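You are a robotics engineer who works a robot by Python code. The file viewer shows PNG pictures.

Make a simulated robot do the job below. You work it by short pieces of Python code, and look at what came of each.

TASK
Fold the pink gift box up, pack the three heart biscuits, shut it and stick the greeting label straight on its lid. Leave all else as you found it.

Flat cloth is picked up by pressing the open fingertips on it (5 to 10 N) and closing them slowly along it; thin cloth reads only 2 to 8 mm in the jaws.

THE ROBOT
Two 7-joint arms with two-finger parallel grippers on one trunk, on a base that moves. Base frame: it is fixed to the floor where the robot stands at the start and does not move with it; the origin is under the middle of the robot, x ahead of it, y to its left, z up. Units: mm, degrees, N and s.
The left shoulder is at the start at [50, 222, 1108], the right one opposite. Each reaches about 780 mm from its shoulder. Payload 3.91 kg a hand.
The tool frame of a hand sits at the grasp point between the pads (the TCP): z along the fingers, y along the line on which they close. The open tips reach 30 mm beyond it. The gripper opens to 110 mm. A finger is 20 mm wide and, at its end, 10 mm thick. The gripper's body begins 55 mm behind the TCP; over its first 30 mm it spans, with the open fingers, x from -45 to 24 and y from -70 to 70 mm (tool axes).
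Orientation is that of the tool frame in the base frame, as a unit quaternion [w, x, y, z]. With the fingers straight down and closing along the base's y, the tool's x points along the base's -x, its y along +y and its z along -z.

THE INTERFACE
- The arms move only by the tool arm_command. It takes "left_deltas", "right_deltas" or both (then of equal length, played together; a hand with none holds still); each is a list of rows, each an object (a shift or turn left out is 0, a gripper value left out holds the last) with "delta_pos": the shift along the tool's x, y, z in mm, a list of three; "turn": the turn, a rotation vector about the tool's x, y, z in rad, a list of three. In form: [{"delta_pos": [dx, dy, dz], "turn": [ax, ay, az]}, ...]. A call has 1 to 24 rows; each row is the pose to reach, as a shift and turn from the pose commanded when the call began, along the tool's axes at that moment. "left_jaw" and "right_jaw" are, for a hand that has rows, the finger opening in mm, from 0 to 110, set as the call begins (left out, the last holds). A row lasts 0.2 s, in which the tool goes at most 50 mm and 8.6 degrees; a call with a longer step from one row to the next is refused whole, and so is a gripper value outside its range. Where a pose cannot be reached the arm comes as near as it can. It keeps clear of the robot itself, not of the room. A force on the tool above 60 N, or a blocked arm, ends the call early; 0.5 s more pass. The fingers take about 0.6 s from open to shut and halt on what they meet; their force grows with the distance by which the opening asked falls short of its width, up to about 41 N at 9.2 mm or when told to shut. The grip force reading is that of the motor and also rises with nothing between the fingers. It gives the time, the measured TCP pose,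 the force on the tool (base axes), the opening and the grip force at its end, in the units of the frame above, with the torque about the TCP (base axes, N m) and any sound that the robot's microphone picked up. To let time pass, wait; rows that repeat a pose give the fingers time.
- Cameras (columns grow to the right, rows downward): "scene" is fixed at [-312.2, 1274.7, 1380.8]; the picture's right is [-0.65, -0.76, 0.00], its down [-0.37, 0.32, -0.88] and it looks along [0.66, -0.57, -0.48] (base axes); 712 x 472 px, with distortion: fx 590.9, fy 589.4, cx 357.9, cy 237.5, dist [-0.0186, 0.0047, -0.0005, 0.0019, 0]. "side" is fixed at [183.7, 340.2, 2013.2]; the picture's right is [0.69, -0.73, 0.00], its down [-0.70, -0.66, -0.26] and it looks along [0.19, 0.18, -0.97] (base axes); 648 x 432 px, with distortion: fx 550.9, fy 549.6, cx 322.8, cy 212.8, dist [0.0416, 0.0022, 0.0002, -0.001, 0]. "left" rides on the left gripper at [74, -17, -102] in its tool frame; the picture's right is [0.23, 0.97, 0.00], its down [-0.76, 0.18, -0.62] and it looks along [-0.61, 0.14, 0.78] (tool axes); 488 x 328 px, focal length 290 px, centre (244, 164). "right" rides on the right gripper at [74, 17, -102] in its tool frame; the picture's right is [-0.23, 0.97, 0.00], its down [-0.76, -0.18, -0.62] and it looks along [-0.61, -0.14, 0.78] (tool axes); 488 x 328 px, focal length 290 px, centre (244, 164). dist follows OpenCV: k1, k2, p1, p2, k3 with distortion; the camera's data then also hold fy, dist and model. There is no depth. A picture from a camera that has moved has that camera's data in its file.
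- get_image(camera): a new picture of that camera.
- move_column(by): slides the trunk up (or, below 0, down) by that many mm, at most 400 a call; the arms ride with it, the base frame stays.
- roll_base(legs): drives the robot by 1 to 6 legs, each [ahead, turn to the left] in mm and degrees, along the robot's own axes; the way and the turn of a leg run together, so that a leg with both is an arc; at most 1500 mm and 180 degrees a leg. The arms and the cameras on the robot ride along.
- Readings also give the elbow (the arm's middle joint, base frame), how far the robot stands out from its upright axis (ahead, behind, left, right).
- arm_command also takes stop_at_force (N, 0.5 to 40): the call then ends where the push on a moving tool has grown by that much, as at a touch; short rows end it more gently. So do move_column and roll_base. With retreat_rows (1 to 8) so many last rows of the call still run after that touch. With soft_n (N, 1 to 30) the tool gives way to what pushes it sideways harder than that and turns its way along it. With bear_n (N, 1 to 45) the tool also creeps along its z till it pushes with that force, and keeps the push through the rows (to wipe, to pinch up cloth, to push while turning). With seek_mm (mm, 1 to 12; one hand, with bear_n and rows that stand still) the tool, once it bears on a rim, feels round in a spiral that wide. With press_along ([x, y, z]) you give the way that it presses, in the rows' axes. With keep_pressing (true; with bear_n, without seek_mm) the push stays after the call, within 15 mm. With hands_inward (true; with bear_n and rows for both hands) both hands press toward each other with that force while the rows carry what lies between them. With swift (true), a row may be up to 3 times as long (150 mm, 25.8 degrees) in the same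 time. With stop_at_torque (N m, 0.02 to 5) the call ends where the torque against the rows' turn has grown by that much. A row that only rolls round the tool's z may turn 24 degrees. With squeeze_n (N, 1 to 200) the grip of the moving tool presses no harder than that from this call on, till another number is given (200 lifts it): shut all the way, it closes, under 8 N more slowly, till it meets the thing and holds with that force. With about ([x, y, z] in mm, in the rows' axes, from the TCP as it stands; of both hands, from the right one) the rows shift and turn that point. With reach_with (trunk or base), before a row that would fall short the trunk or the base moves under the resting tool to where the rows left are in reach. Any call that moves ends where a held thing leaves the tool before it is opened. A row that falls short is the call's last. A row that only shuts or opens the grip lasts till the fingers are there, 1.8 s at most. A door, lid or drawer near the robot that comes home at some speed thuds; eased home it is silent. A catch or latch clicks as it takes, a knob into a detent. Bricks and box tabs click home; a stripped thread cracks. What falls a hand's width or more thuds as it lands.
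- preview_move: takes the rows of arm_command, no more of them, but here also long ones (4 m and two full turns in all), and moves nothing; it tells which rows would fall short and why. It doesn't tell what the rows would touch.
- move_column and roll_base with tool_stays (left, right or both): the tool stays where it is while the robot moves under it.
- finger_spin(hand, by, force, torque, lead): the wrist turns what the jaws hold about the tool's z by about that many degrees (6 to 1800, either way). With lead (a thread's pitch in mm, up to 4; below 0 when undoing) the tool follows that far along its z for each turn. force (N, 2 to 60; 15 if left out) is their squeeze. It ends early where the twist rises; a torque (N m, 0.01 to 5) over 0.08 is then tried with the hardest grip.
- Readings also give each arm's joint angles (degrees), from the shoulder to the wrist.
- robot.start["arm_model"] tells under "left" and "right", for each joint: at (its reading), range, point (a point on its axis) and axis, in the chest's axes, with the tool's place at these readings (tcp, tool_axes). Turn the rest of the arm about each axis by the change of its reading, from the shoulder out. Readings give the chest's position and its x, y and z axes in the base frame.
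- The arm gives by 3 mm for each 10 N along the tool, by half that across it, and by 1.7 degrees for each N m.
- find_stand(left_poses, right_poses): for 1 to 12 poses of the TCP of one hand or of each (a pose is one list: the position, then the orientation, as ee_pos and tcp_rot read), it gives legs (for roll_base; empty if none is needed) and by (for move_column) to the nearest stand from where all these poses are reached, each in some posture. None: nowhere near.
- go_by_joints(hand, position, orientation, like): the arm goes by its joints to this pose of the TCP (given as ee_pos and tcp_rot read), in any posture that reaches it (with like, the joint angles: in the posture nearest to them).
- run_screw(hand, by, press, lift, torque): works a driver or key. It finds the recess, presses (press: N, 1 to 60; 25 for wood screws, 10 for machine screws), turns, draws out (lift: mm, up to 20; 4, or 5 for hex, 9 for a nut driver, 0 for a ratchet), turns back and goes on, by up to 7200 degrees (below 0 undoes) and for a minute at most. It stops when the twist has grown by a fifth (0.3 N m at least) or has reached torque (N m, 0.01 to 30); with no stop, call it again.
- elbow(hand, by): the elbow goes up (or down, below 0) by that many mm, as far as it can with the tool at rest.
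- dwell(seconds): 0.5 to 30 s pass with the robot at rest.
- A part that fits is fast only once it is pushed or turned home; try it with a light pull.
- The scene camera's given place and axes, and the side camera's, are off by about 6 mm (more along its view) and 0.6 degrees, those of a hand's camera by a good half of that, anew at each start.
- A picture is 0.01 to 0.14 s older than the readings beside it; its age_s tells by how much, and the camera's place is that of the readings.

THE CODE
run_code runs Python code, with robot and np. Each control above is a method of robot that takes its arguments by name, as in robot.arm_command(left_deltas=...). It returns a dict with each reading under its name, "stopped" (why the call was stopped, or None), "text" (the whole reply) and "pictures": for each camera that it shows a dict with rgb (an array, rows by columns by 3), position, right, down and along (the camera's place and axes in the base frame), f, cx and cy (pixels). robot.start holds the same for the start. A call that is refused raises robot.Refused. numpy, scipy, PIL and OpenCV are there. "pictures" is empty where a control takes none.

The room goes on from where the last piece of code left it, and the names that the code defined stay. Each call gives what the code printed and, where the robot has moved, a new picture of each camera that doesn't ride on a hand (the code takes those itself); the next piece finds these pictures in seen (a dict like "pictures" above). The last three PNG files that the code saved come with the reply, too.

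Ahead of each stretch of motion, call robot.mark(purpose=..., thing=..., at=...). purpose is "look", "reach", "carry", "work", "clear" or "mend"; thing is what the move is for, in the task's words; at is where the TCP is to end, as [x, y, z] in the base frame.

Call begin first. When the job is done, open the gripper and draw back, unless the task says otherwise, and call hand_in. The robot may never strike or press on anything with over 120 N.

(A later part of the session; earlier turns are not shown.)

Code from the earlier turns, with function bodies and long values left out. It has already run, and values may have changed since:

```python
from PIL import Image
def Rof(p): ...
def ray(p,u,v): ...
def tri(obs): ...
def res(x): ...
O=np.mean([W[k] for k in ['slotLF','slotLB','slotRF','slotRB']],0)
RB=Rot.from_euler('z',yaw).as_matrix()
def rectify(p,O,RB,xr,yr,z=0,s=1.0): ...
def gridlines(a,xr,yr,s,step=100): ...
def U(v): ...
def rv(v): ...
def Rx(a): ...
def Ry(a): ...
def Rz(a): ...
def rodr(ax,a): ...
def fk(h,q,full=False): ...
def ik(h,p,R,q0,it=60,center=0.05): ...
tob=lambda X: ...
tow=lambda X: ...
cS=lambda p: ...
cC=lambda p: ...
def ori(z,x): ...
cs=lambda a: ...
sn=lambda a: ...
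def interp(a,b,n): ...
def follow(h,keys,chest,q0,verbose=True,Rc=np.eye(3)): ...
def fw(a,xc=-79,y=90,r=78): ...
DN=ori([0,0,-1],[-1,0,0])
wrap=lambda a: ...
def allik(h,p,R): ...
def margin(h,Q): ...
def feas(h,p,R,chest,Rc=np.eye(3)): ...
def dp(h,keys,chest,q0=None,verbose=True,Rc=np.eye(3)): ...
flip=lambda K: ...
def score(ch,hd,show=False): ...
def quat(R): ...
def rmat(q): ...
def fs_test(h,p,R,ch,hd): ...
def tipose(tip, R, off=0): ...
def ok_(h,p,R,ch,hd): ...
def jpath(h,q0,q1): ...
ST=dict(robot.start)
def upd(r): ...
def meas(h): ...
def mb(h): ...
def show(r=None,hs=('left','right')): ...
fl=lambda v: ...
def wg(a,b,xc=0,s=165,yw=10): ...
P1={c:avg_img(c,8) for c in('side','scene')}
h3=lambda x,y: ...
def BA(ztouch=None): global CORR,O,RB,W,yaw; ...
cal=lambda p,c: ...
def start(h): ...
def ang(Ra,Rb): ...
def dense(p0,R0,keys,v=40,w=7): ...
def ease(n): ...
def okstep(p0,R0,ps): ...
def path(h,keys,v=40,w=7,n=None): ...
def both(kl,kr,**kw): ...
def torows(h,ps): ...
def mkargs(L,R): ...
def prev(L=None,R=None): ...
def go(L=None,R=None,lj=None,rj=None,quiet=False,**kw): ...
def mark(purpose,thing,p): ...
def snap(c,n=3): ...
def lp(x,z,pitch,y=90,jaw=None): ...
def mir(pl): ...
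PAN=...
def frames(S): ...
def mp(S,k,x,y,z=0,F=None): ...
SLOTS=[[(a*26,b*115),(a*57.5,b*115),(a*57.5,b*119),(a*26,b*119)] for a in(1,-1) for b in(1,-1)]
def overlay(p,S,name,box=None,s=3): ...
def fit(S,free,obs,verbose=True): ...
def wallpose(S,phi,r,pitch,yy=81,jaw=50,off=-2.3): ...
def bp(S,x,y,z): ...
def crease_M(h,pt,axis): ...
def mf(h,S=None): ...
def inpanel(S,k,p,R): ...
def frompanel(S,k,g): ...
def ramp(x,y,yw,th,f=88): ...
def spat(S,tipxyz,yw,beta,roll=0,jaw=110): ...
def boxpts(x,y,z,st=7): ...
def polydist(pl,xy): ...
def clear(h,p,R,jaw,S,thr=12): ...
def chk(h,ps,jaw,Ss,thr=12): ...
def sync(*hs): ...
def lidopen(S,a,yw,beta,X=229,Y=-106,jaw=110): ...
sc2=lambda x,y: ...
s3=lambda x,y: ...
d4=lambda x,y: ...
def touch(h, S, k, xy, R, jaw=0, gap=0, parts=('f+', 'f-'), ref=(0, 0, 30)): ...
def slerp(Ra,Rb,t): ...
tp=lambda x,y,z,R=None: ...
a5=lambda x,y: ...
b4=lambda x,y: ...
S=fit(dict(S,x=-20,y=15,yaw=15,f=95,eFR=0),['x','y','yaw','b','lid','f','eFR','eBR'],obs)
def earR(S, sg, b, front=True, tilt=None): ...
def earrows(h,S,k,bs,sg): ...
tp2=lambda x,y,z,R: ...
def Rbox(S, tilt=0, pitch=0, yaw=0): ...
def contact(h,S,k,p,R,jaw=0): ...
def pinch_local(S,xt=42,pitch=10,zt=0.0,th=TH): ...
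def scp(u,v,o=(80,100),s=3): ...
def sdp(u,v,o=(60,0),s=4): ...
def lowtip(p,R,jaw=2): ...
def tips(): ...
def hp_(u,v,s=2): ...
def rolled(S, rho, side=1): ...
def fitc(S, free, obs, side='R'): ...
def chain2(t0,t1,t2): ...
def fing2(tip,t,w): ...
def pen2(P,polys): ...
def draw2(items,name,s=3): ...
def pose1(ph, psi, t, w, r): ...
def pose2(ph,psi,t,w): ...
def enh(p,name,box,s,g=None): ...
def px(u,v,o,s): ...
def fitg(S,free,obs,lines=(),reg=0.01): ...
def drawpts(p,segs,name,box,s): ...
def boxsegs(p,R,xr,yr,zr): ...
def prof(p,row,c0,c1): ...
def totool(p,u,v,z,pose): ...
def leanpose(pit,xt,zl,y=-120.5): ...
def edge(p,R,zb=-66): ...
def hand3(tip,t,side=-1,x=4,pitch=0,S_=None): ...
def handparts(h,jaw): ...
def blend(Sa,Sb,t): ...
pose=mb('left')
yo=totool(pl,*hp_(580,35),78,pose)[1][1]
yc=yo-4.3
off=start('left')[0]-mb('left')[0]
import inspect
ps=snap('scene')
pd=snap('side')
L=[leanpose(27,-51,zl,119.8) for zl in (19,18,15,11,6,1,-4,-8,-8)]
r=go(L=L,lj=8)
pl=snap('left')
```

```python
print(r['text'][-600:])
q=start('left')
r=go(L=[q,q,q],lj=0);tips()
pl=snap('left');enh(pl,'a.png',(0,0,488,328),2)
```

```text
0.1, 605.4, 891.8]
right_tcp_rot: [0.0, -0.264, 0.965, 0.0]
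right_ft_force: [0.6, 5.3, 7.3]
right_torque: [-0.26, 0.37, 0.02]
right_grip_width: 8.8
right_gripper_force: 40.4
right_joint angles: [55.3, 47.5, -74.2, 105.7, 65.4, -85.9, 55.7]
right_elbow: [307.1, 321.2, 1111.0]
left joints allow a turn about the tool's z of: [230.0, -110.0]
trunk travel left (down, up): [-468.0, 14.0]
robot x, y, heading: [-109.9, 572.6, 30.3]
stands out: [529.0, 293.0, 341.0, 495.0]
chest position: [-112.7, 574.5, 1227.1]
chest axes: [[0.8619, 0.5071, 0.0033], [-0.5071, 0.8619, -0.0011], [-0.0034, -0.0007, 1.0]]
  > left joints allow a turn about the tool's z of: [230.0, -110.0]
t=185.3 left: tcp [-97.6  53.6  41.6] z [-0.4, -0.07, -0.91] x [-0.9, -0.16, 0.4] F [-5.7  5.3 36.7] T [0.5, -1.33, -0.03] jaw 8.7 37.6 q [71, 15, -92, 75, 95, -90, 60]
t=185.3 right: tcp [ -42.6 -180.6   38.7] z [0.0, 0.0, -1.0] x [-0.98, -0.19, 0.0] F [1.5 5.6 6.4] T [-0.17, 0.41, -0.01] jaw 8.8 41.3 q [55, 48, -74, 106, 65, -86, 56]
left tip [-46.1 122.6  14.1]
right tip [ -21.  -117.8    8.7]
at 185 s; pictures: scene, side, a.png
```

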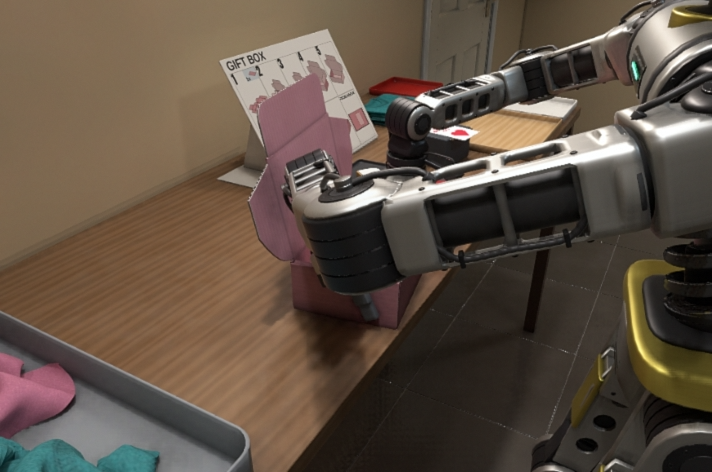

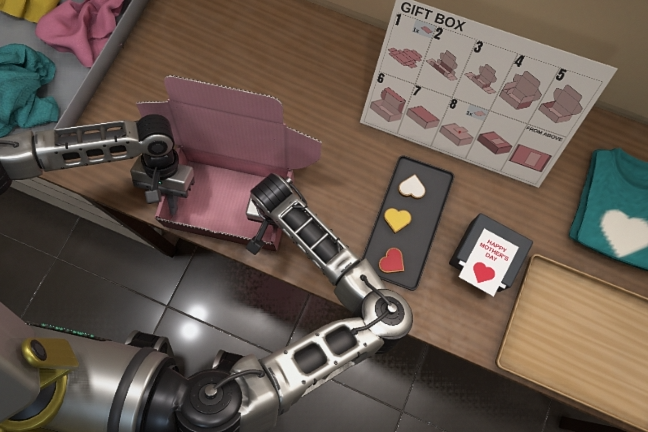

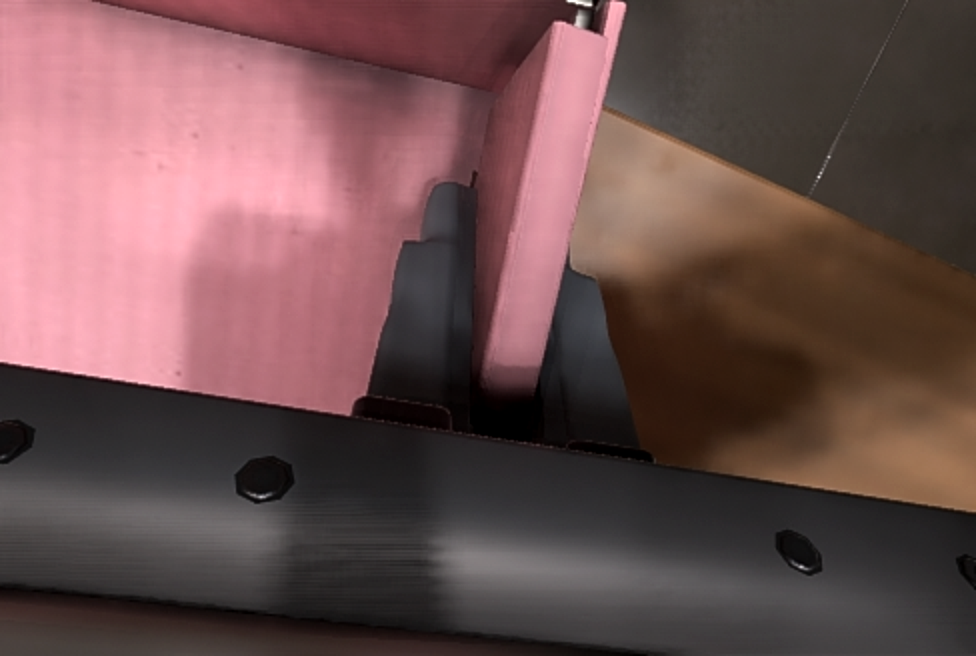

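```python
print(r['text'])
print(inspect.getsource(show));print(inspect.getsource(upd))
print(edge(*mb('left')))
pr=snap('right');pl=snap('left')
enh(pl,'a.png',(200,0,360,230),5);enh(pr,'b.png',(128,0,288,230),5)
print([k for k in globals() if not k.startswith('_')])
```

```text
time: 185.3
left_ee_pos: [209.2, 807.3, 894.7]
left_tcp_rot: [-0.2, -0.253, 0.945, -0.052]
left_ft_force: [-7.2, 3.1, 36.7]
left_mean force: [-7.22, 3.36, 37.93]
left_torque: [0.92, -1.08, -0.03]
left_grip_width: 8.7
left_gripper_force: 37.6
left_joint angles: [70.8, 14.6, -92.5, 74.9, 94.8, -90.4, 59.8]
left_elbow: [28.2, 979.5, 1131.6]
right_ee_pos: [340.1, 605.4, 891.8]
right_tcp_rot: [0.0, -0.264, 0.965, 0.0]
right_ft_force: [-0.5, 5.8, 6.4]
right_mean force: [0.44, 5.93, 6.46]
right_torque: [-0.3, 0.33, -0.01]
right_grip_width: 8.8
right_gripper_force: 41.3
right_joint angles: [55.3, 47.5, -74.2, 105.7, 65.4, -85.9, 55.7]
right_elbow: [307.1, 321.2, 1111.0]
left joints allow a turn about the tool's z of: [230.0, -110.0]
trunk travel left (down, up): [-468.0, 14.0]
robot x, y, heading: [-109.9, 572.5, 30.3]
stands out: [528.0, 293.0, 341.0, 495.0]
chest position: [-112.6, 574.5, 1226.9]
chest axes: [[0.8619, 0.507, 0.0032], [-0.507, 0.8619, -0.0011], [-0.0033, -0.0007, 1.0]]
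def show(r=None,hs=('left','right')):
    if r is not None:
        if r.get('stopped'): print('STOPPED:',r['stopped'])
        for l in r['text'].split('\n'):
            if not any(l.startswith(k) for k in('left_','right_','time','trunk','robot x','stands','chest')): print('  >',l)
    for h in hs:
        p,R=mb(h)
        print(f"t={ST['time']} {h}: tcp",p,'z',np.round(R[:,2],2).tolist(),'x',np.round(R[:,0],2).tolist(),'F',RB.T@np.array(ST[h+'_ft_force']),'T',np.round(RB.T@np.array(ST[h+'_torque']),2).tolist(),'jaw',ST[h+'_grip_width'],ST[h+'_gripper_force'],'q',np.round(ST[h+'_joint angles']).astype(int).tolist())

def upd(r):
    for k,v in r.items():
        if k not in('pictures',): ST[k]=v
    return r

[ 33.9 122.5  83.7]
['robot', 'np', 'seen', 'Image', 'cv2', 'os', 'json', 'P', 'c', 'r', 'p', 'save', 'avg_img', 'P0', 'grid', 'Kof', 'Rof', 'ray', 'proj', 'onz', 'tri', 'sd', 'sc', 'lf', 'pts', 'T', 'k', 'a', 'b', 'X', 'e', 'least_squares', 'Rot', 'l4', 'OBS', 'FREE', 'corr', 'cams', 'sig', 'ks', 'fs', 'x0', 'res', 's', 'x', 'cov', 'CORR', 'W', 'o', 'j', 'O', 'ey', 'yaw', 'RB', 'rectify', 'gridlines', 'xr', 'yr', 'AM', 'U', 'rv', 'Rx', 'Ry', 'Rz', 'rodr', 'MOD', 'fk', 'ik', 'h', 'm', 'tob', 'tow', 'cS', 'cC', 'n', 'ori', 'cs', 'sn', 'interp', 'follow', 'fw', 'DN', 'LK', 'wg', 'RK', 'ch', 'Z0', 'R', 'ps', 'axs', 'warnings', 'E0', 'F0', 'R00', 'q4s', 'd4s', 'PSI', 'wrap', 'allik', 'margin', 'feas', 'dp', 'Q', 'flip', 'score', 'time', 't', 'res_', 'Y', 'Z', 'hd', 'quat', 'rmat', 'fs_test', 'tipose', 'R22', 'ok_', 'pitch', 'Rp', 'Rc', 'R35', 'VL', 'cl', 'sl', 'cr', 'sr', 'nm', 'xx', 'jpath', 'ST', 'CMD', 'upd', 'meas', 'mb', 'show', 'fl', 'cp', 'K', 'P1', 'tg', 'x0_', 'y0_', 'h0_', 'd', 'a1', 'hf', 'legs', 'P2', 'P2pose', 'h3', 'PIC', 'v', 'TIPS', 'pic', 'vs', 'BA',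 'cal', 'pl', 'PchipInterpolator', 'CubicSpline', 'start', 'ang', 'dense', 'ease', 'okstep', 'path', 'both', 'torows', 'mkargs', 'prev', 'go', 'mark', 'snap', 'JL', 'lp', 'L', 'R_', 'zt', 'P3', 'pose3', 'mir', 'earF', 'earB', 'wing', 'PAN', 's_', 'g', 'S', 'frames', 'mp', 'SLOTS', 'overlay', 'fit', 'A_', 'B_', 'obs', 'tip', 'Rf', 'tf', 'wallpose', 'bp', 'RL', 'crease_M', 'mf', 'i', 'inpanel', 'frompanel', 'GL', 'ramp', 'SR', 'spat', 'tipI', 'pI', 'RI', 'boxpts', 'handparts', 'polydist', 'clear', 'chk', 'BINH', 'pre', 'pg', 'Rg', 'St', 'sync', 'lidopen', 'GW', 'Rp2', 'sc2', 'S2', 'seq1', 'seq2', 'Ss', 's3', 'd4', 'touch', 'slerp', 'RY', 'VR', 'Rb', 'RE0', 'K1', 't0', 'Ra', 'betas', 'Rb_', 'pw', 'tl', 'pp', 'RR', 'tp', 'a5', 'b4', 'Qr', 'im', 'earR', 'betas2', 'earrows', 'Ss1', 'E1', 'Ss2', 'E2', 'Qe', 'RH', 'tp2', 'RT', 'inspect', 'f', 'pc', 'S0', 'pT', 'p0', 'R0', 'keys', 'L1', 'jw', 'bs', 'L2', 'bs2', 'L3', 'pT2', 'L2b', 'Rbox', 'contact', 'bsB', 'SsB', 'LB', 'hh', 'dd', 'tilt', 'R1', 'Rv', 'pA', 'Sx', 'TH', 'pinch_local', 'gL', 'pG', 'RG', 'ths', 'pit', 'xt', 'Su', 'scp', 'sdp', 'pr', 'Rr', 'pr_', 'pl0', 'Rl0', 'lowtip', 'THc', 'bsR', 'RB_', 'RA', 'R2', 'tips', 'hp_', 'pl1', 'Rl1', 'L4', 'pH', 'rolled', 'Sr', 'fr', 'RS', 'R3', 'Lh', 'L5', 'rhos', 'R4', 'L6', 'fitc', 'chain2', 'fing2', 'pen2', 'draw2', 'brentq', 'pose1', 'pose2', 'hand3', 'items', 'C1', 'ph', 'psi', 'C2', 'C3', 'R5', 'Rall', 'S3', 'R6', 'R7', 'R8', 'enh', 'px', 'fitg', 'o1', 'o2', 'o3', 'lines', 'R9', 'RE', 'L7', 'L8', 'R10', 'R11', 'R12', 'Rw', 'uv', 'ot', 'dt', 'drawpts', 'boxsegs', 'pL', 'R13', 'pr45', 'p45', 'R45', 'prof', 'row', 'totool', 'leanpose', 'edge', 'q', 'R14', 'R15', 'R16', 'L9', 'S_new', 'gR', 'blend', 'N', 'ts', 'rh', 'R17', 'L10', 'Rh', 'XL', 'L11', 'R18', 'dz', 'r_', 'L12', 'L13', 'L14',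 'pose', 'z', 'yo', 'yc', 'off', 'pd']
at 185 s; pictures: a.png, b.png
```

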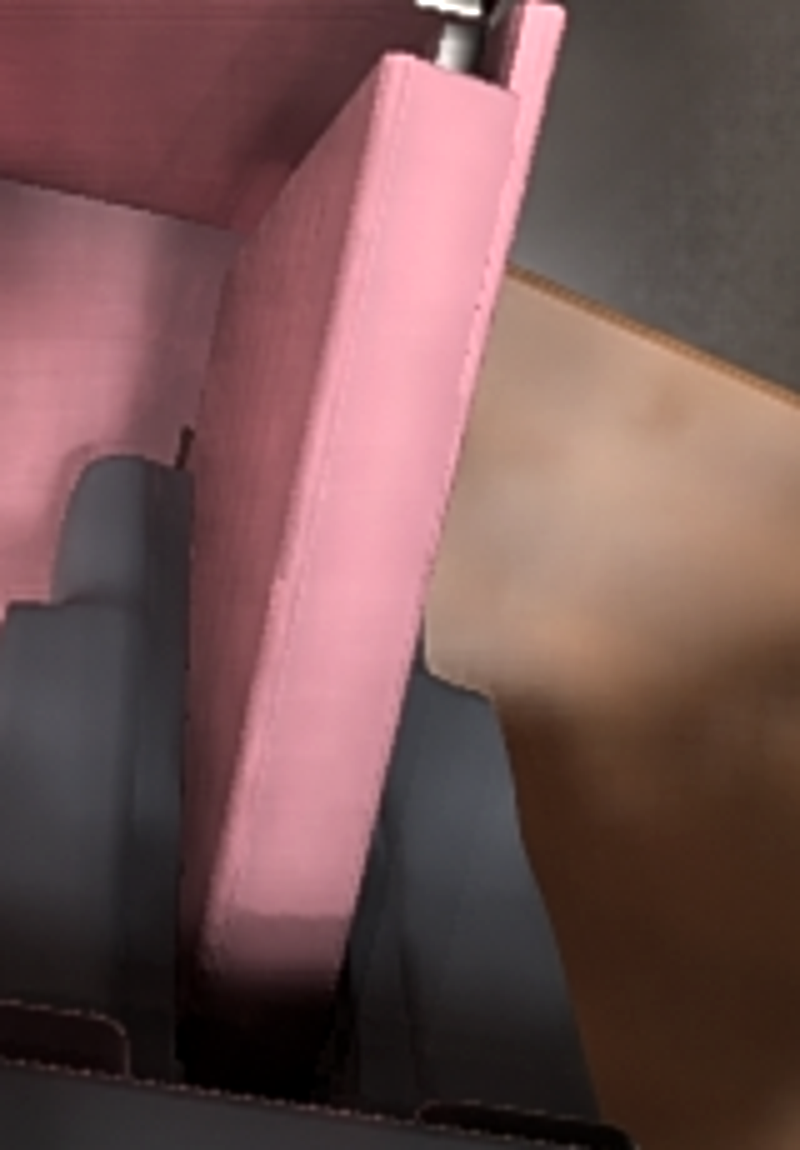

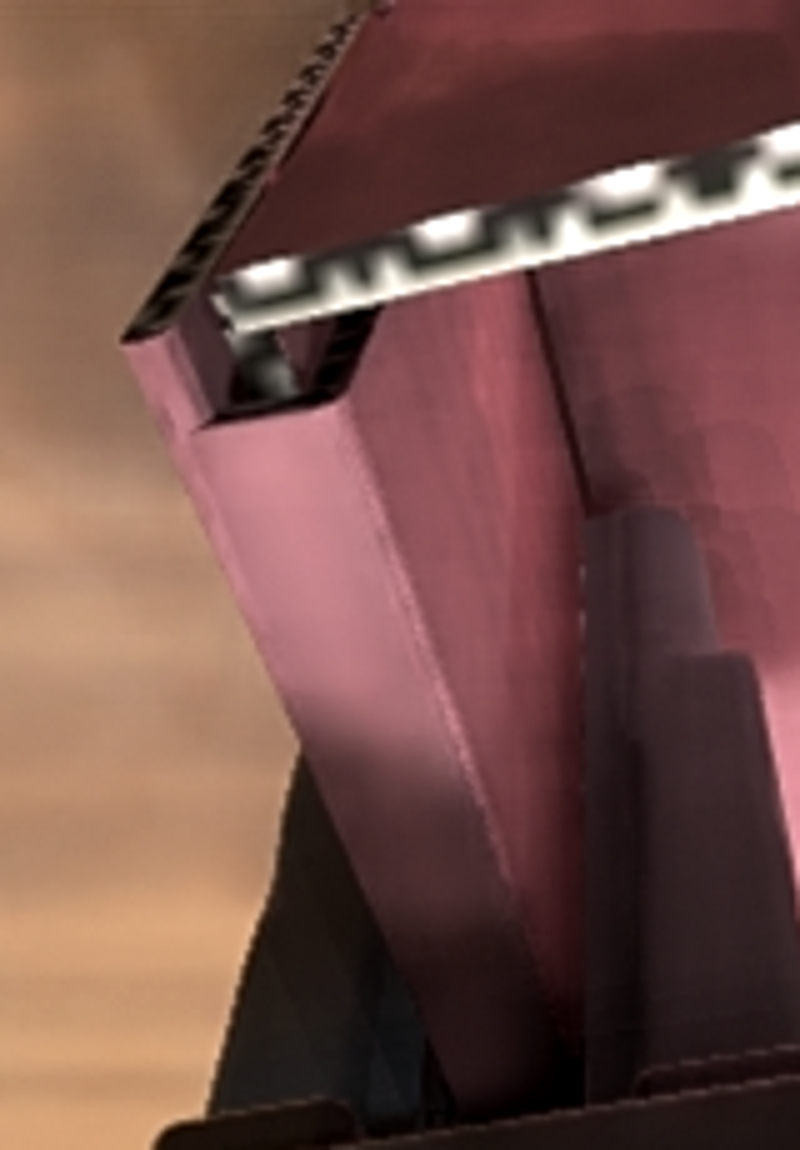

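```python
def tobox(Xw): return Rz(-S['yaw'])@(tob(Xw)-bp(S,0,0,0))
def onx(p,u,v,x):
    o,rr=ray(p,u,v);a=tobox(o);b=tobox(o+rr)-a;return a+b*(x-a[0])/b[0]
def onzb(p,u,v,z):
    o,rr=ray(p,u,v);a=tobox(o);b=tobox(o+rr)-a;return a+b*(z-a[2])/b[2]
enh(pl,'a.png',(265,0,325,40),18);enh(pr,'b.png',(145,50,215,100),16)
cvt=lambda box,s,u,v:((u+0.5)/s-0.5+box[0],(v+0.5)/s-0.5+box[1])
print(tobox(pl['position']),tobox(pr['position']))
for u,v in((385,55),(405,55),(520,95)): print('L',onx(pl,*cvt((200,0),5,u,v),-76.5))
for u,v in((525,2),(562,8)): print('Lo',onx(pl,*cvt((200,0),5,u,v),-80.3))
for u,v in((200,428),(340,400)): print('R',onx(pr,*cvt((128,0),5,u,v),-76.5))
for u,v in((125,343),(168,330)): print('Ro',onx(pr,*cvt((128,0),5,u,v),-80.3))
print('slotL',onzb(pl,*cvt((200,0),5,186,430),0),onzb(pl,*cvt((200,0),5,180,465),0),'corner',onzb(pl,*cvt((200,0),5,232,230),0))
print('slotR',onzb(pr,*cvt((128,0),5,528,272),0),onzb(pr,*cvt((128,0),5,590,512),0))
print(SLOTS)
```

```text
[-53.7 107.2 155.9] [-95.5 -98.7 139. ]
L [-76.5 119.7  68.8]
L [-76.5 120.6  69.8]
L [-76.5 127.8  68. ]
Lo [-80.3 126.3  70.6]
Lo [-80.3 128.2  71.3]
R [ -76.5 -117.9   86.1]
R [ -76.5 -112.2   86.4]
Ro [ -80.3 -119.2   86.4]
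Ro [ -80.3 -117.6   86.1]
slotL [-55.4 117.7   0. ] [-51.9 117.8   0. ] corner [-75.4 118.2   0. ]
slotR [ -53.2 -113.1    0. ] [ -27.9 -112.7    0. ]
[[(26, 115), (57.5, 115), (57.5, 119), (26, 119)], [(26, -115), (57.5, -115), (57.5, -119), (26, -119)], [(-26, 115), (-57.5, 115), (-57.5, 119), (-26, 119)], [(-26, -115), (-57.5, -115), (-57.5, -119), (-26, -119)]]
at 185 s; pictures: a.png, b.png
```

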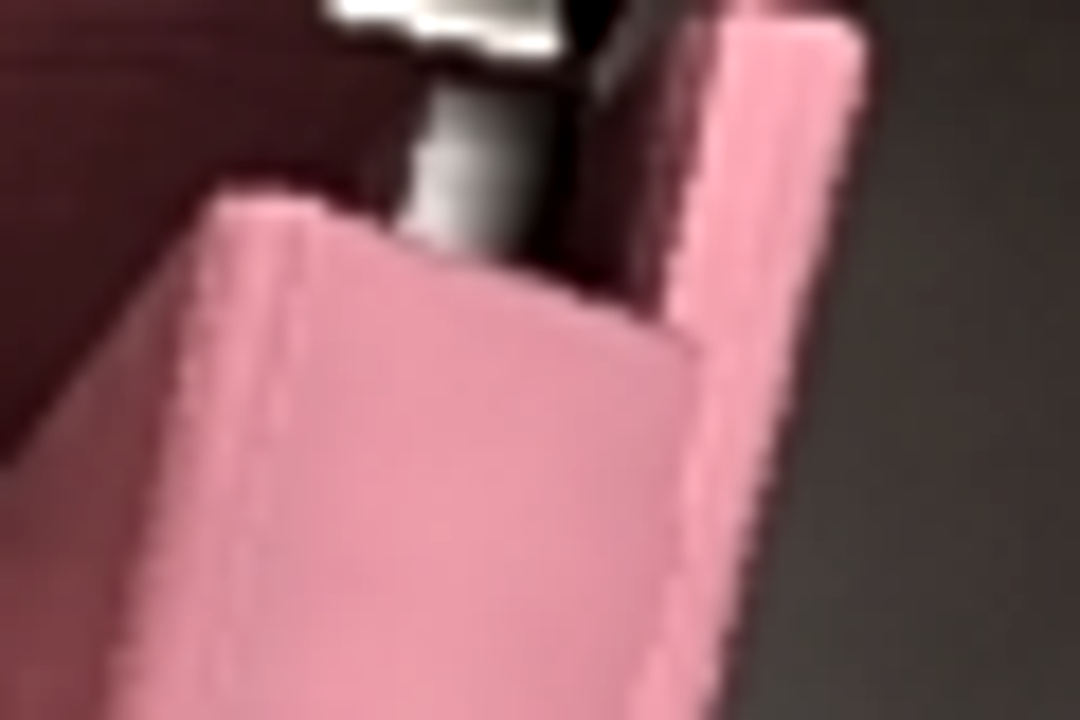

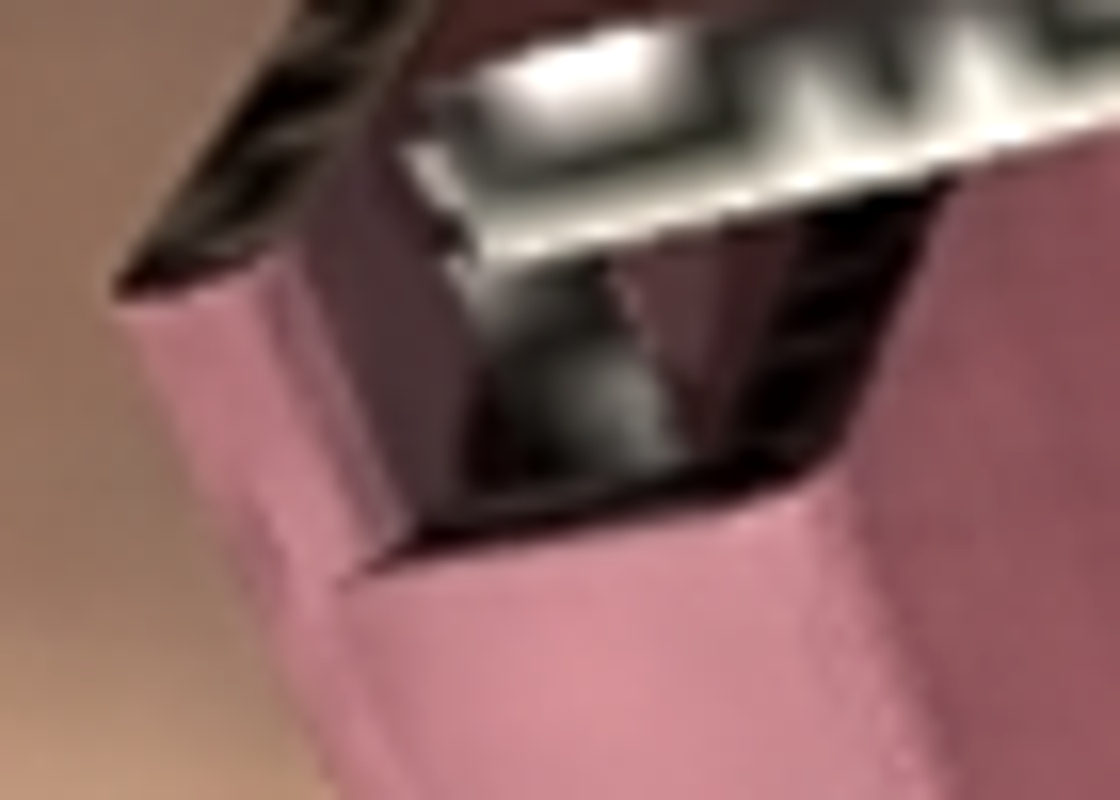

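```python
L=[leanpose(27,-51,zl,120.8) for zl in (-8,-8,-9,-10,-10)]
r=go(L=L,lj=7.5);tips();print(edge(*mb('left')))
pl=snap('left');enh(pl,'a.png',(200,0,360,230),5)
```

```text
> left joints allow a turn about the tool's z of: [230.0, -110.0]
  > heard: click, click
t=186.5 left: tcp [-95.5  53.8  37.9] z [-0.38, -0.07, -0.92] x [-0.91, -0.17, 0.38] F [-4.8  4.5 37.3] T [0.52, -1.97, 0.01] jaw 9.8 8.1 q [71, 15, -93, 76, 94, -90, 60]
t=186.5 right: tcp [ -42.6 -180.7   38.7] z [-0.0, 0.0, -1.0] x [-0.98, -0.19, 0.0] F [2.2 5.8 4.7] T [-0.13, 0.37, 0.05] jaw 8.8 41.3 q [55, 48, -74, 106, 65, -86, 56]
left tip [-43.4 122.3  10.1]
right tip [ -21.1 -117.8    8.7]
[ 35.  122.5  81.5]
at 187 s; pictures: scene, side, a.png
```

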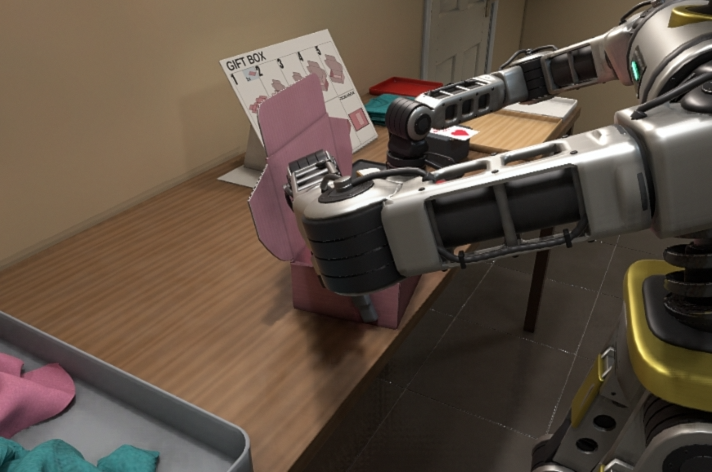

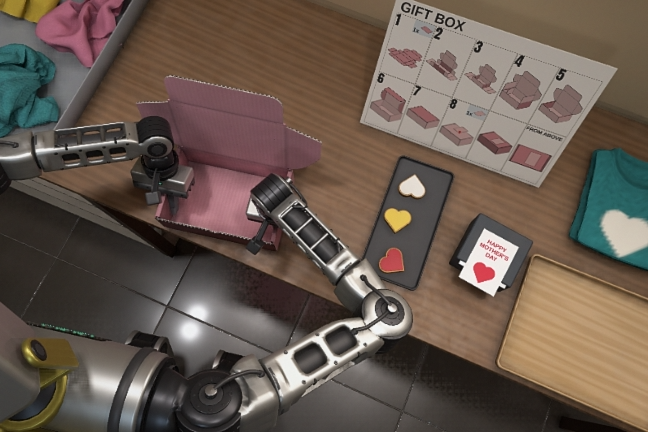

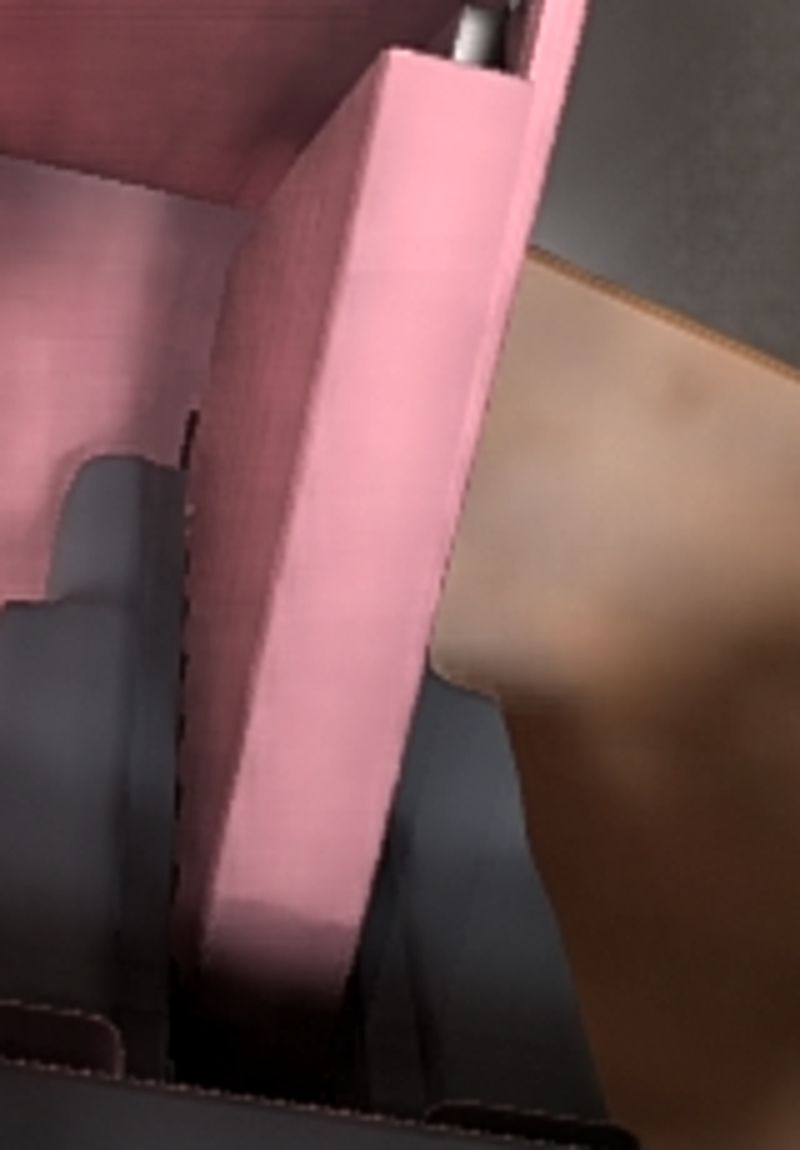

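```python
pd=snap('side',6);ps=snap('scene',6)
enh(pd,'a.png',(355,145,545,305),6)
p1s=cal(P1['scene'],'scene');p1d=cal(P1['side'],'side')
enh(p1s,'b.png',(330,110,500,210),7)
```

```text
at 187 s; pictures: a.png, b.png
```

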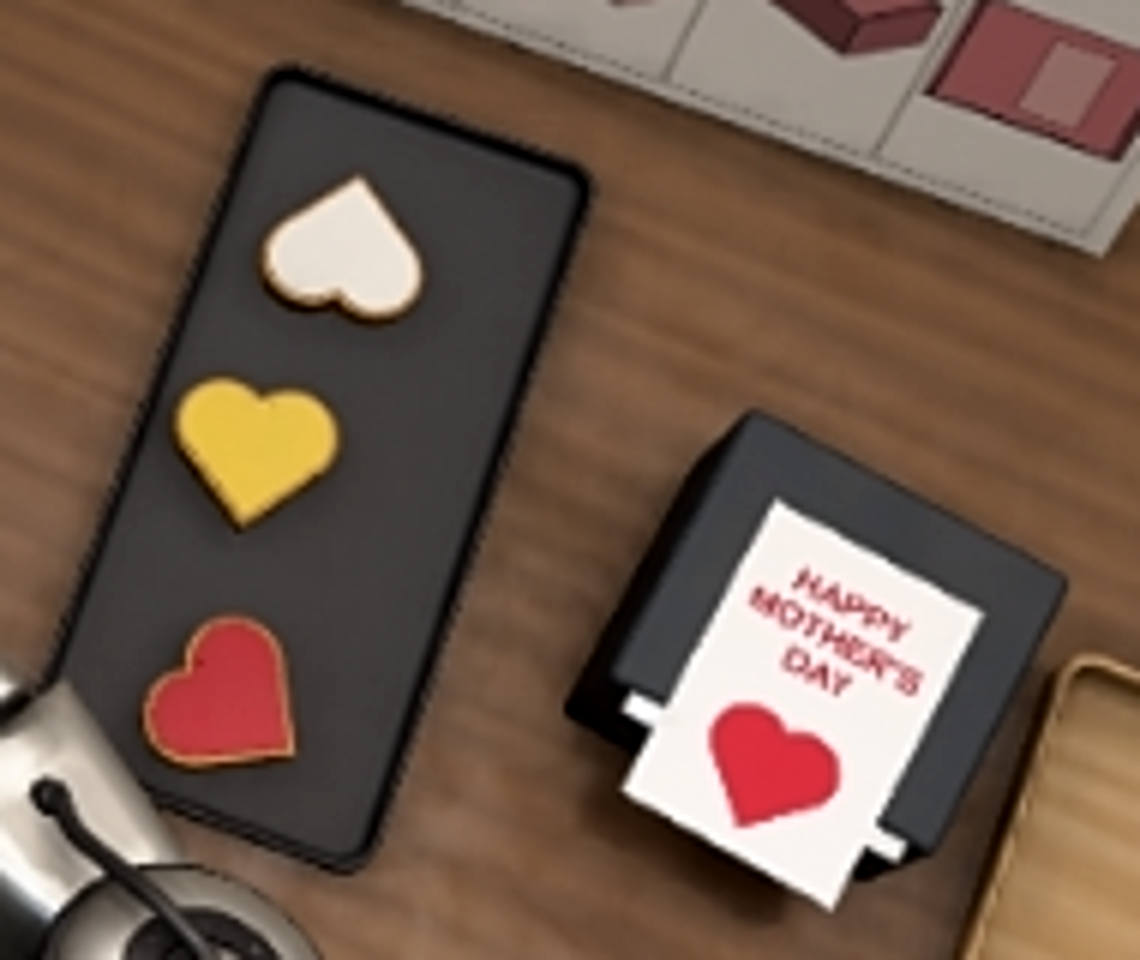

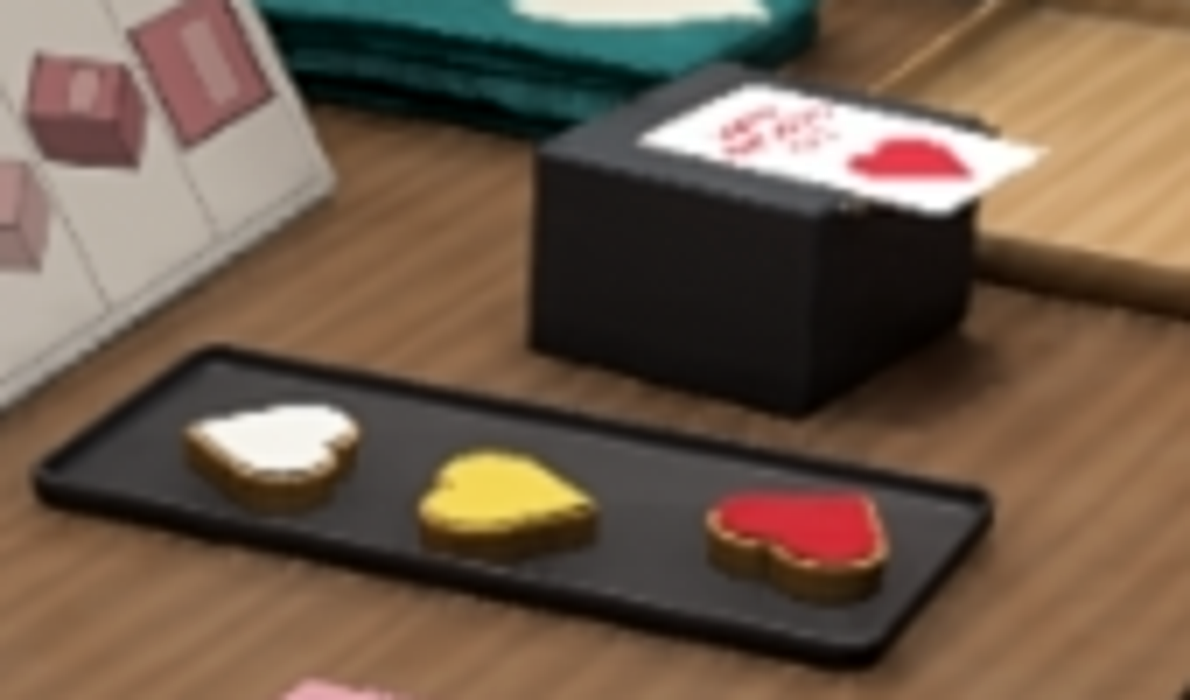

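```python
A=lambda u,v:(pd,*cvt((355,145),6,u,v));B=lambda u,v:(p1s,*cvt((330,110),7,u,v))
F_={'Wtip':((358,172),(183,432)),'Wnotch':((338,294),(328,445)),'Ytip':((242,528),(600,512)),'Ynotch':((265,397),(445,485)),'Rtip':((296,754),(872,493)),'Rnotch':((188,668),(768,541)),
'lFL':((777,499),(637,141)),'lFR':((986,612),(738,84)),'lNL':((622,790),(940,214)),'lNR':((832,911),(1049,151)),
'dFL':((752,410),(537,152)),'dFR':((1069,580),(722,60)),'dNL':((612,677),(822,213)),'dNLb':((565,712),(800,414)),'tFL':((275,68),(33,478)),'tFR':((592,178),(210,345)),'tNR':((358,872),(992,492))}
PT={}
for k,(a,b) in F_.items():
    X,e=tri([A(*a),B(*b)]);PT[k]=tob(X);print(k,tob(X),np.round(e,1))
xr,yr=(-90,250),(-520,-330)
a=gridlines(rectify(pd,O,RB,xr,yr,z=14,s=3),xr,yr,3,50);b=gridlines(rectify(p1s,O,RB,xr,yr,z=14,s=3),xr,yr,3,50)
Image.fromarray(np.hstack([a,b])).save('a.png')
```

```text
Wtip [ 183.5 -402.4   11.9] [0.3 0.3]
Wnotch [ 136.2 -412.6   13.6] [0.1 0.1]
Ytip [  41.3 -413.    11.1] [0.5 0.5]
Ynotch [  89.3 -402.5   13.6] [0.4 0.4]
Rtip [ -28.2 -460.2   15.1] [0.3 0.3]
Rnotch [ -13.9 -414.1   13.3] [0.9 0.9]
lFL [ 106.2 -573.6   72.2] [0.1 0.1]
lFR [  99.9 -650.1   71.2] [2.2 2.2]
lNL [  -7.7 -559.4   71.1] [0.7 0.7]
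lNR [ -17.6 -635.5   71.7] [1. 1.]
dFL [ 134.4 -556.    68.6] [0.2 0.2]
dFR [ 118.6 -672.5   71.7] [0.6 0.6]
dNL [  26.8 -543.6   70.1] [0.3 0.3]
dNLb [  28.1 -543.1    0.2] [0.8 0.8]
tFL [ 212.7 -359.     5.5] [0.2 0.2]
tFR [ 218.3 -482.3    7.6] [0.3 0.3]
tNR [ -55.8 -495.4    8.1] [1.3 1.3]
at 187 s; pictures: a.png
```

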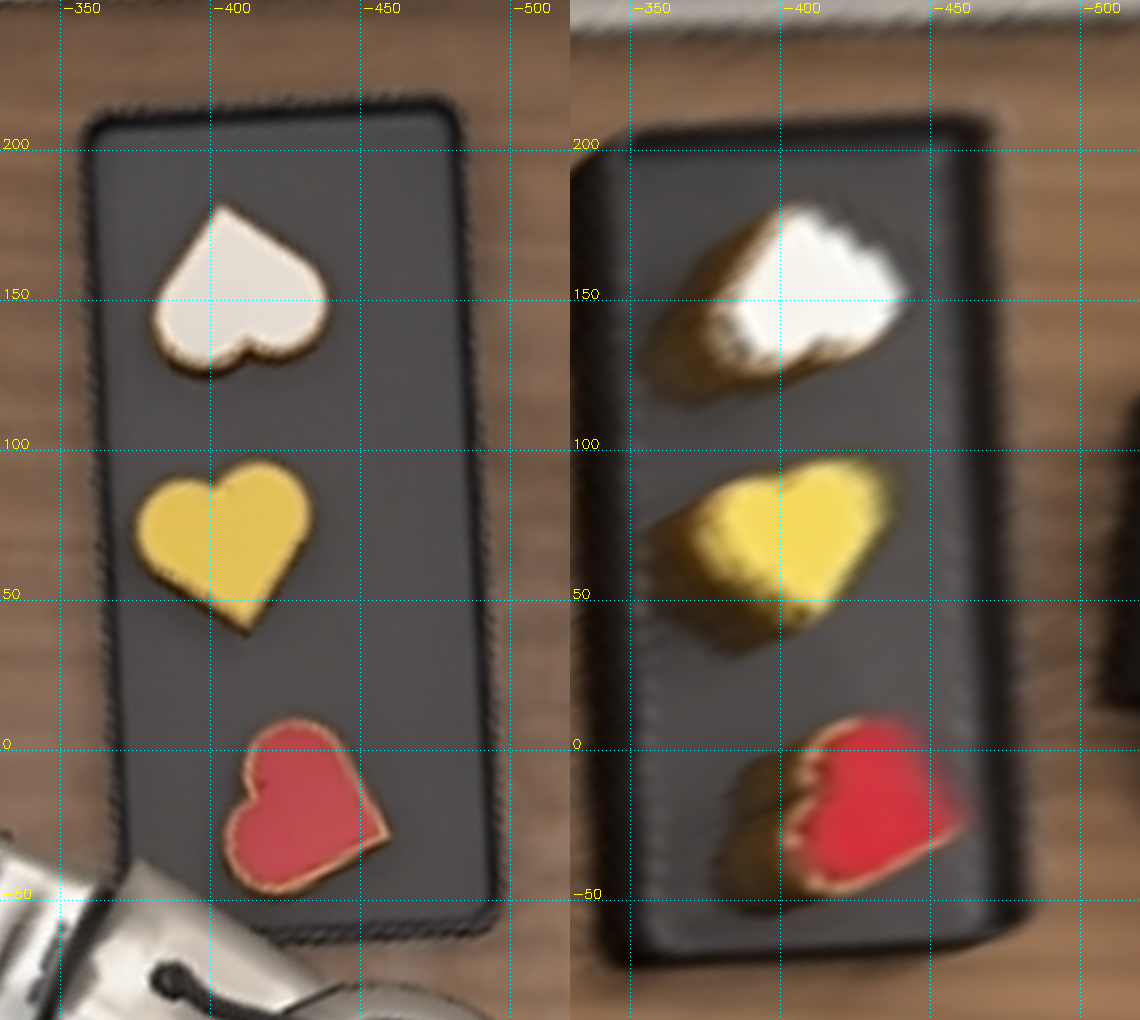

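```python
print([k for k in ST.keys()])
def chest():
    return tob(np.array(ST['chest position'])),RB.T@np.array(ST['chest axes']).T
chp,chR=chest();print(chp,chR)
print(robot.start['arm_model']['left'])
S.update(oL=90,sL=90,iL=90)
c_=bp(S,2.7,2.3,0);S['x'],S['y']=c_[0],c_[1]
pd=snap('side',4);ps=snap('scene',4)
overlay(pd,S,'a.png',(120,60,340,270),5);overlay(ps,S,'b.png',(230,60,440,340),4)
```

```text
['stopped', 'text', 'time', 'left_ee_pos', 'left_tcp_rot', 'left_ft_force', 'left_torque', 'left_grip_width', 'left_gripper_force', 'left_joint angles', 'left_elbow', 'right_ee_pos', 'right_tcp_rot', 'right_ft_force', 'right_torque', 'right_grip_width', 'right_gripper_force', 'right_joint angles', 'right_elbow', 'trunk travel left (down, up)', 'robot x, y, heading', 'stands out', 'chest position', 'chest axes', 'pictures', 'arm_model', "left joints allow a turn about the tool's z of", "right joints allow a turn about the tool's z of", 'stopped in row 7 (right hand)', 'left_mean force', 'right_mean force', 'right_still pressing with', 'left_still pressing with', 'stopped in row 4 (right hand)', 'heard']
[-479.1  -57.   373.9] [[ 1.  -0.2 -0. ]
 [ 0.2  1.   0. ]
 [ 0.  -0.   1. ]]
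{'at': [-8.82, 126.43, 18.21, 87.69, 125.91, -97.23, 8.94], 'range': [[-66.0, 170.0], [-23.0, 147.0], [-147.0, 147.0], [2.0, 144.0], [-164.0, 164.0], [-115.0, 115.0], [-172.0, 172.0]], 'point': [[50.0, 157.8, 0.0], [50.0, 222.2, 0.0], [58.1, 294.1, 52.4], [96.6, 458.0, 176.7], [188.0, 460.1, 200.0], [379.9, 430.1, 224.8], [380.0, 430.2, 169.8]], 'axis': [[0.0, -1.0, 0.0], [0.9882, 0.0, -0.1533], [-0.091, -0.8046, -0.5868], [0.1918, 0.564, -0.8032], [-0.9801, 0.153, -0.1265], [-0.1542, -0.988, -0.0004], [-0.0008, -0.0003, 1.0]], 'slides': [False, False, False, False, False, False, False], 'tcp': [380.1, 430.2, 34.8], 'tool_axes': [[-1.0, -0.0011, -0.0008], [-0.0011, 1.0, 0.0003], [0.0008, 0.0003, -1.0]]}
at 187 s; pictures: a.png, b.png
```

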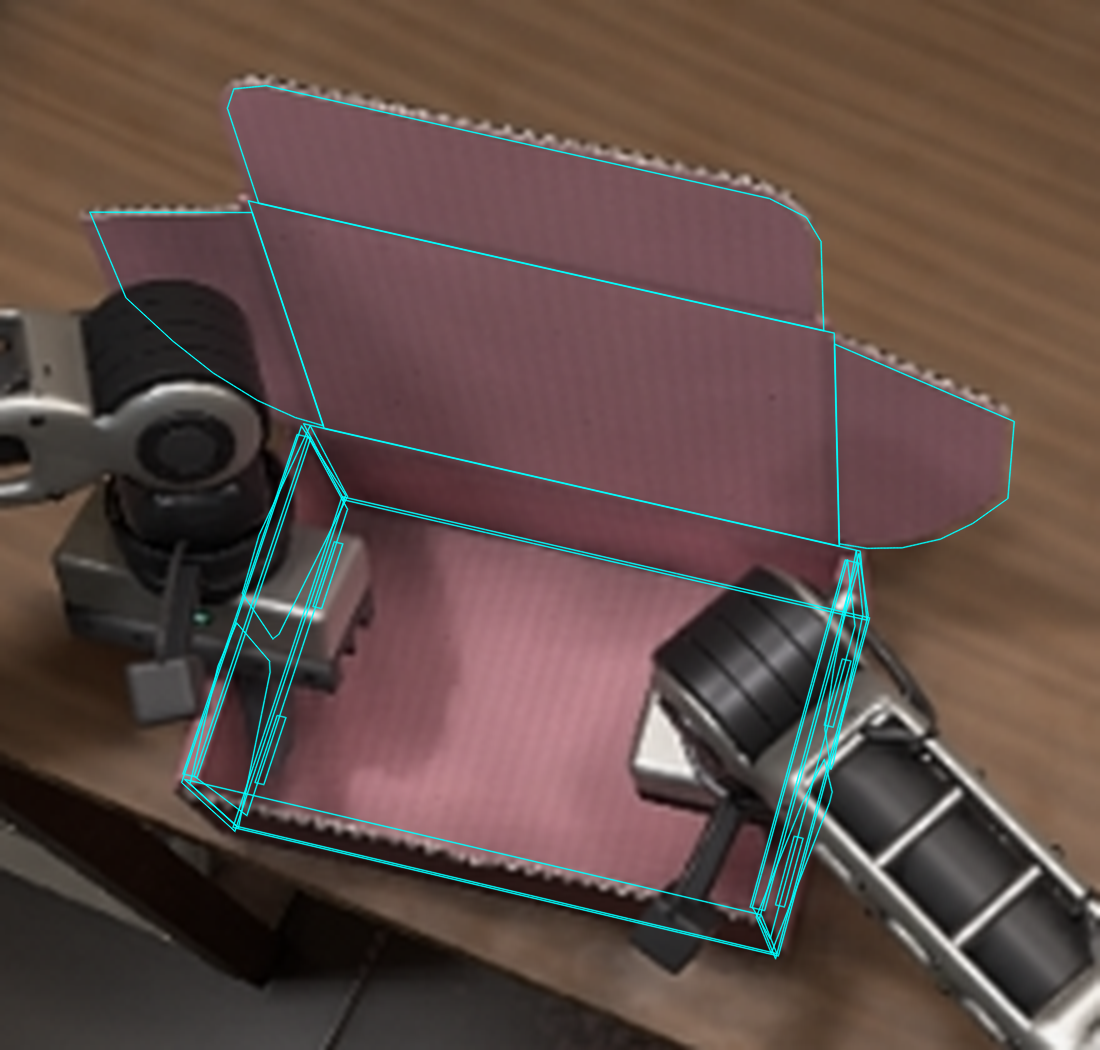

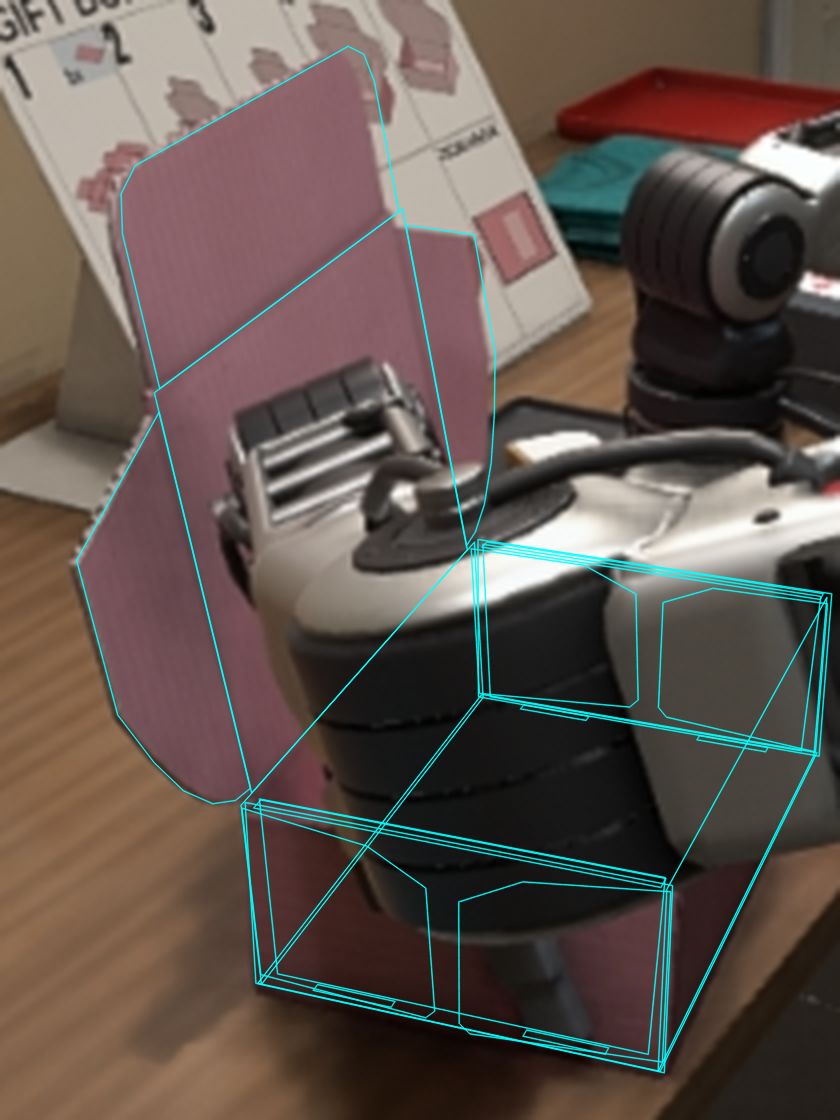

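```python
def Sl(al=None,w=None,fl_=None,S0=None):
    s=dict(S0 or S)
    if al is not None: s['lid']=180-al-s['b']
    if w is not None: s['wL']=s['wR']=w
    if fl_ is not None: s['flap']=fl_
    return s
def wingpose(h,s,st=105,w=52,dia=0,n=0):
    sg=1 if h=='left' else -1;Rf,tf=frames(s)['wL' if sg>0 else 'wR']
    z=-np.array([cs(dia),sg*sn(dia),0]);x=np.array([-sn(dia),sg*cs(dia),0]);R=Rf@np.c_[x,np.cross(z,x),z]
    return Rf@np.array([157.5+st,sg*(112+w),-1+n])+tf-30*R[:,2],R
def flapside(h,s,d=40,ov=14,cam=1,n=0):
    sg=1 if h=='left' else -1;Rf,tf=frames(s)['flap']
    z=np.array([0,-sg,0.]);x=np.array([-cam,0,0.]);R=Rf@np.c_[x,np.cross(z,x),z]
    return Rf@np.array([312+d,sg*(108-ov),-1+n])+tf-30*R[:,2],R
qL=np.array(ST['left_joint angles']);qR=np.array(ST['right_joint angles'])
def wingkeys(h,dia=0):
    k=[('hover',*wingpose(h,Sl(101,0),st=150,dia=dia)),('pinch',*wingpose(h,Sl(101,0),dia=dia))]
    k+=[('',*wingpose(h,Sl(101-w*0.1,w),dia=dia)) for w in(20,40,60,80)]+[('w95',*wingpose(h,Sl(90,95),dia=dia))]
    k+=[('a%d'%a,*wingpose(h,Sl(a,93),dia=dia)) for a in(70,50,38)]+[('out',*wingpose(h,Sl(40,93),st=150,dia=dia))]
    return k
print('LEFT');res=dp('left',[('up',*tp2(-20,130,110,Rbox(S,0,-5,-20)))]+wingkeys('left')+[('sidepre',*flapside('left',Sl(45,90,0),ov=-25)),('side',*flapside('left',Sl(45,90,0)))]+[('f%d'%f,*flapside('left',Sl(45-f*0.13,90,f))) for f in(30,60,100)],chp,qL,Rc=chR)
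def heart(tipk,notchk):
    a=U((PT[notchk]-PT[tipk])[:2]);c=(PT[notchk]+PT[tipk])[:2]/2;return c,np.degrees(np.arctan2(a[1],a[0]))
HB={k:heart(k+'tip',k+'notch') for k in 'WYR'};print(HB)
def bgrasp(k,yaw_,z=4):
    c,a=HB[k];j=np.array([cs(90+yaw_),sn(90+yaw_)]);ax=np.array([cs(a),sn(a)]);j=j*np.sign(j@ax)
    m=c+8.75*j;R=Rz(yaw_)@DN;return np.array([m[0],m[1],z+30]),R
up=lambda q,dz:(q[0]+[0,0,dz],q[1])
print('RIGHT')
ks=[('up',*up(mb('right'),100))]
for k,yw,y in(('W',-32.8,0),('Y',-32.7,66),('R',27.8,-66)):
    g=bgrasp(k,yw);pl_=tp2(5,y,4,Rbox(S,0,0,-45))
    ks+=[(k+'hov',*up(g,70)),(k,*g),('',*up(g,95)),('',*up(pl_,95)),('place',*pl_),('',*up(pl_,95))]
res=dp('right',ks+wingkeys('right'),chp,qR,Rc=chR)
```

```text
LEFT
up       marg  28 jump   8 [  94.   20. -103.   95.   97.  -81.   53.] elb [-206.  307.  388.]
hover    marg  21 jump  14 [ 108.    4. -119.   44.  129.  -94.  -57.] elb [-190.  226.  455.]
pinch    marg  26 jump   7 [ 104.    7. -117.   50.  124.  -89.  -53.] elb [-189.  243.  436.]
w95      marg  28 jump  19 [100.  16. -99.  85. 100. -85.  73.] elb [-200.  284.  423.]
a70      marg  31 jump  14 [ 95.  22. -97. 112.  72. -83.  94.] elb [-210.  313.  397.]
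a50      marg  18 jump  16 [  91.   18. -108.  126.   42.  -90.  117.] elb [-201.  297.  371.]
a38      marg  17 jump  18 [  86.   13. -118.  127.   24.  -98.  127.] elb [-193.  273.  343.]
out      marg   9 jump   7 [  88.   12. -113.  135.   31. -105.  128.] elb [-190.  267.  354.]
sidepre  marg   1 jump  15 [ 49.  60. -71. 110. -14.  43.  31.] elb [-391.  439.  270.]
side     marg  33 jump   6 [ 50.  54. -73. 111. -17.  37.  34.] elb [-368.  425.  258.]
f30      marg  33 jump  10 [ 45.  55. -73. 111. -18.  36.  -5.] elb [-380.  424.  245.]
f60      marg  33 jump  10 [ 41.  53. -73. 108. -17.  38. -44.] elb [-383.  418.  232.]
f100     marg  38 jump  10 [ 40.  49. -75. 100. -16.  42. -94.] elb [-374.  406.  218.]
{'W': (array([ 159.8, -407.5]), np.float64(-167.83285899565934)), 'Y': (array([  65.3, -407.7]), np.float64(12.271300120972246)), 'R': (array([ -21.1, -437.2]), np.float64(72.80768398844204))}
RIGHT
no solution at 106 out [-108.  -181.3  153.3]
at 187 s; pictures: none, as the robot has not moved
```

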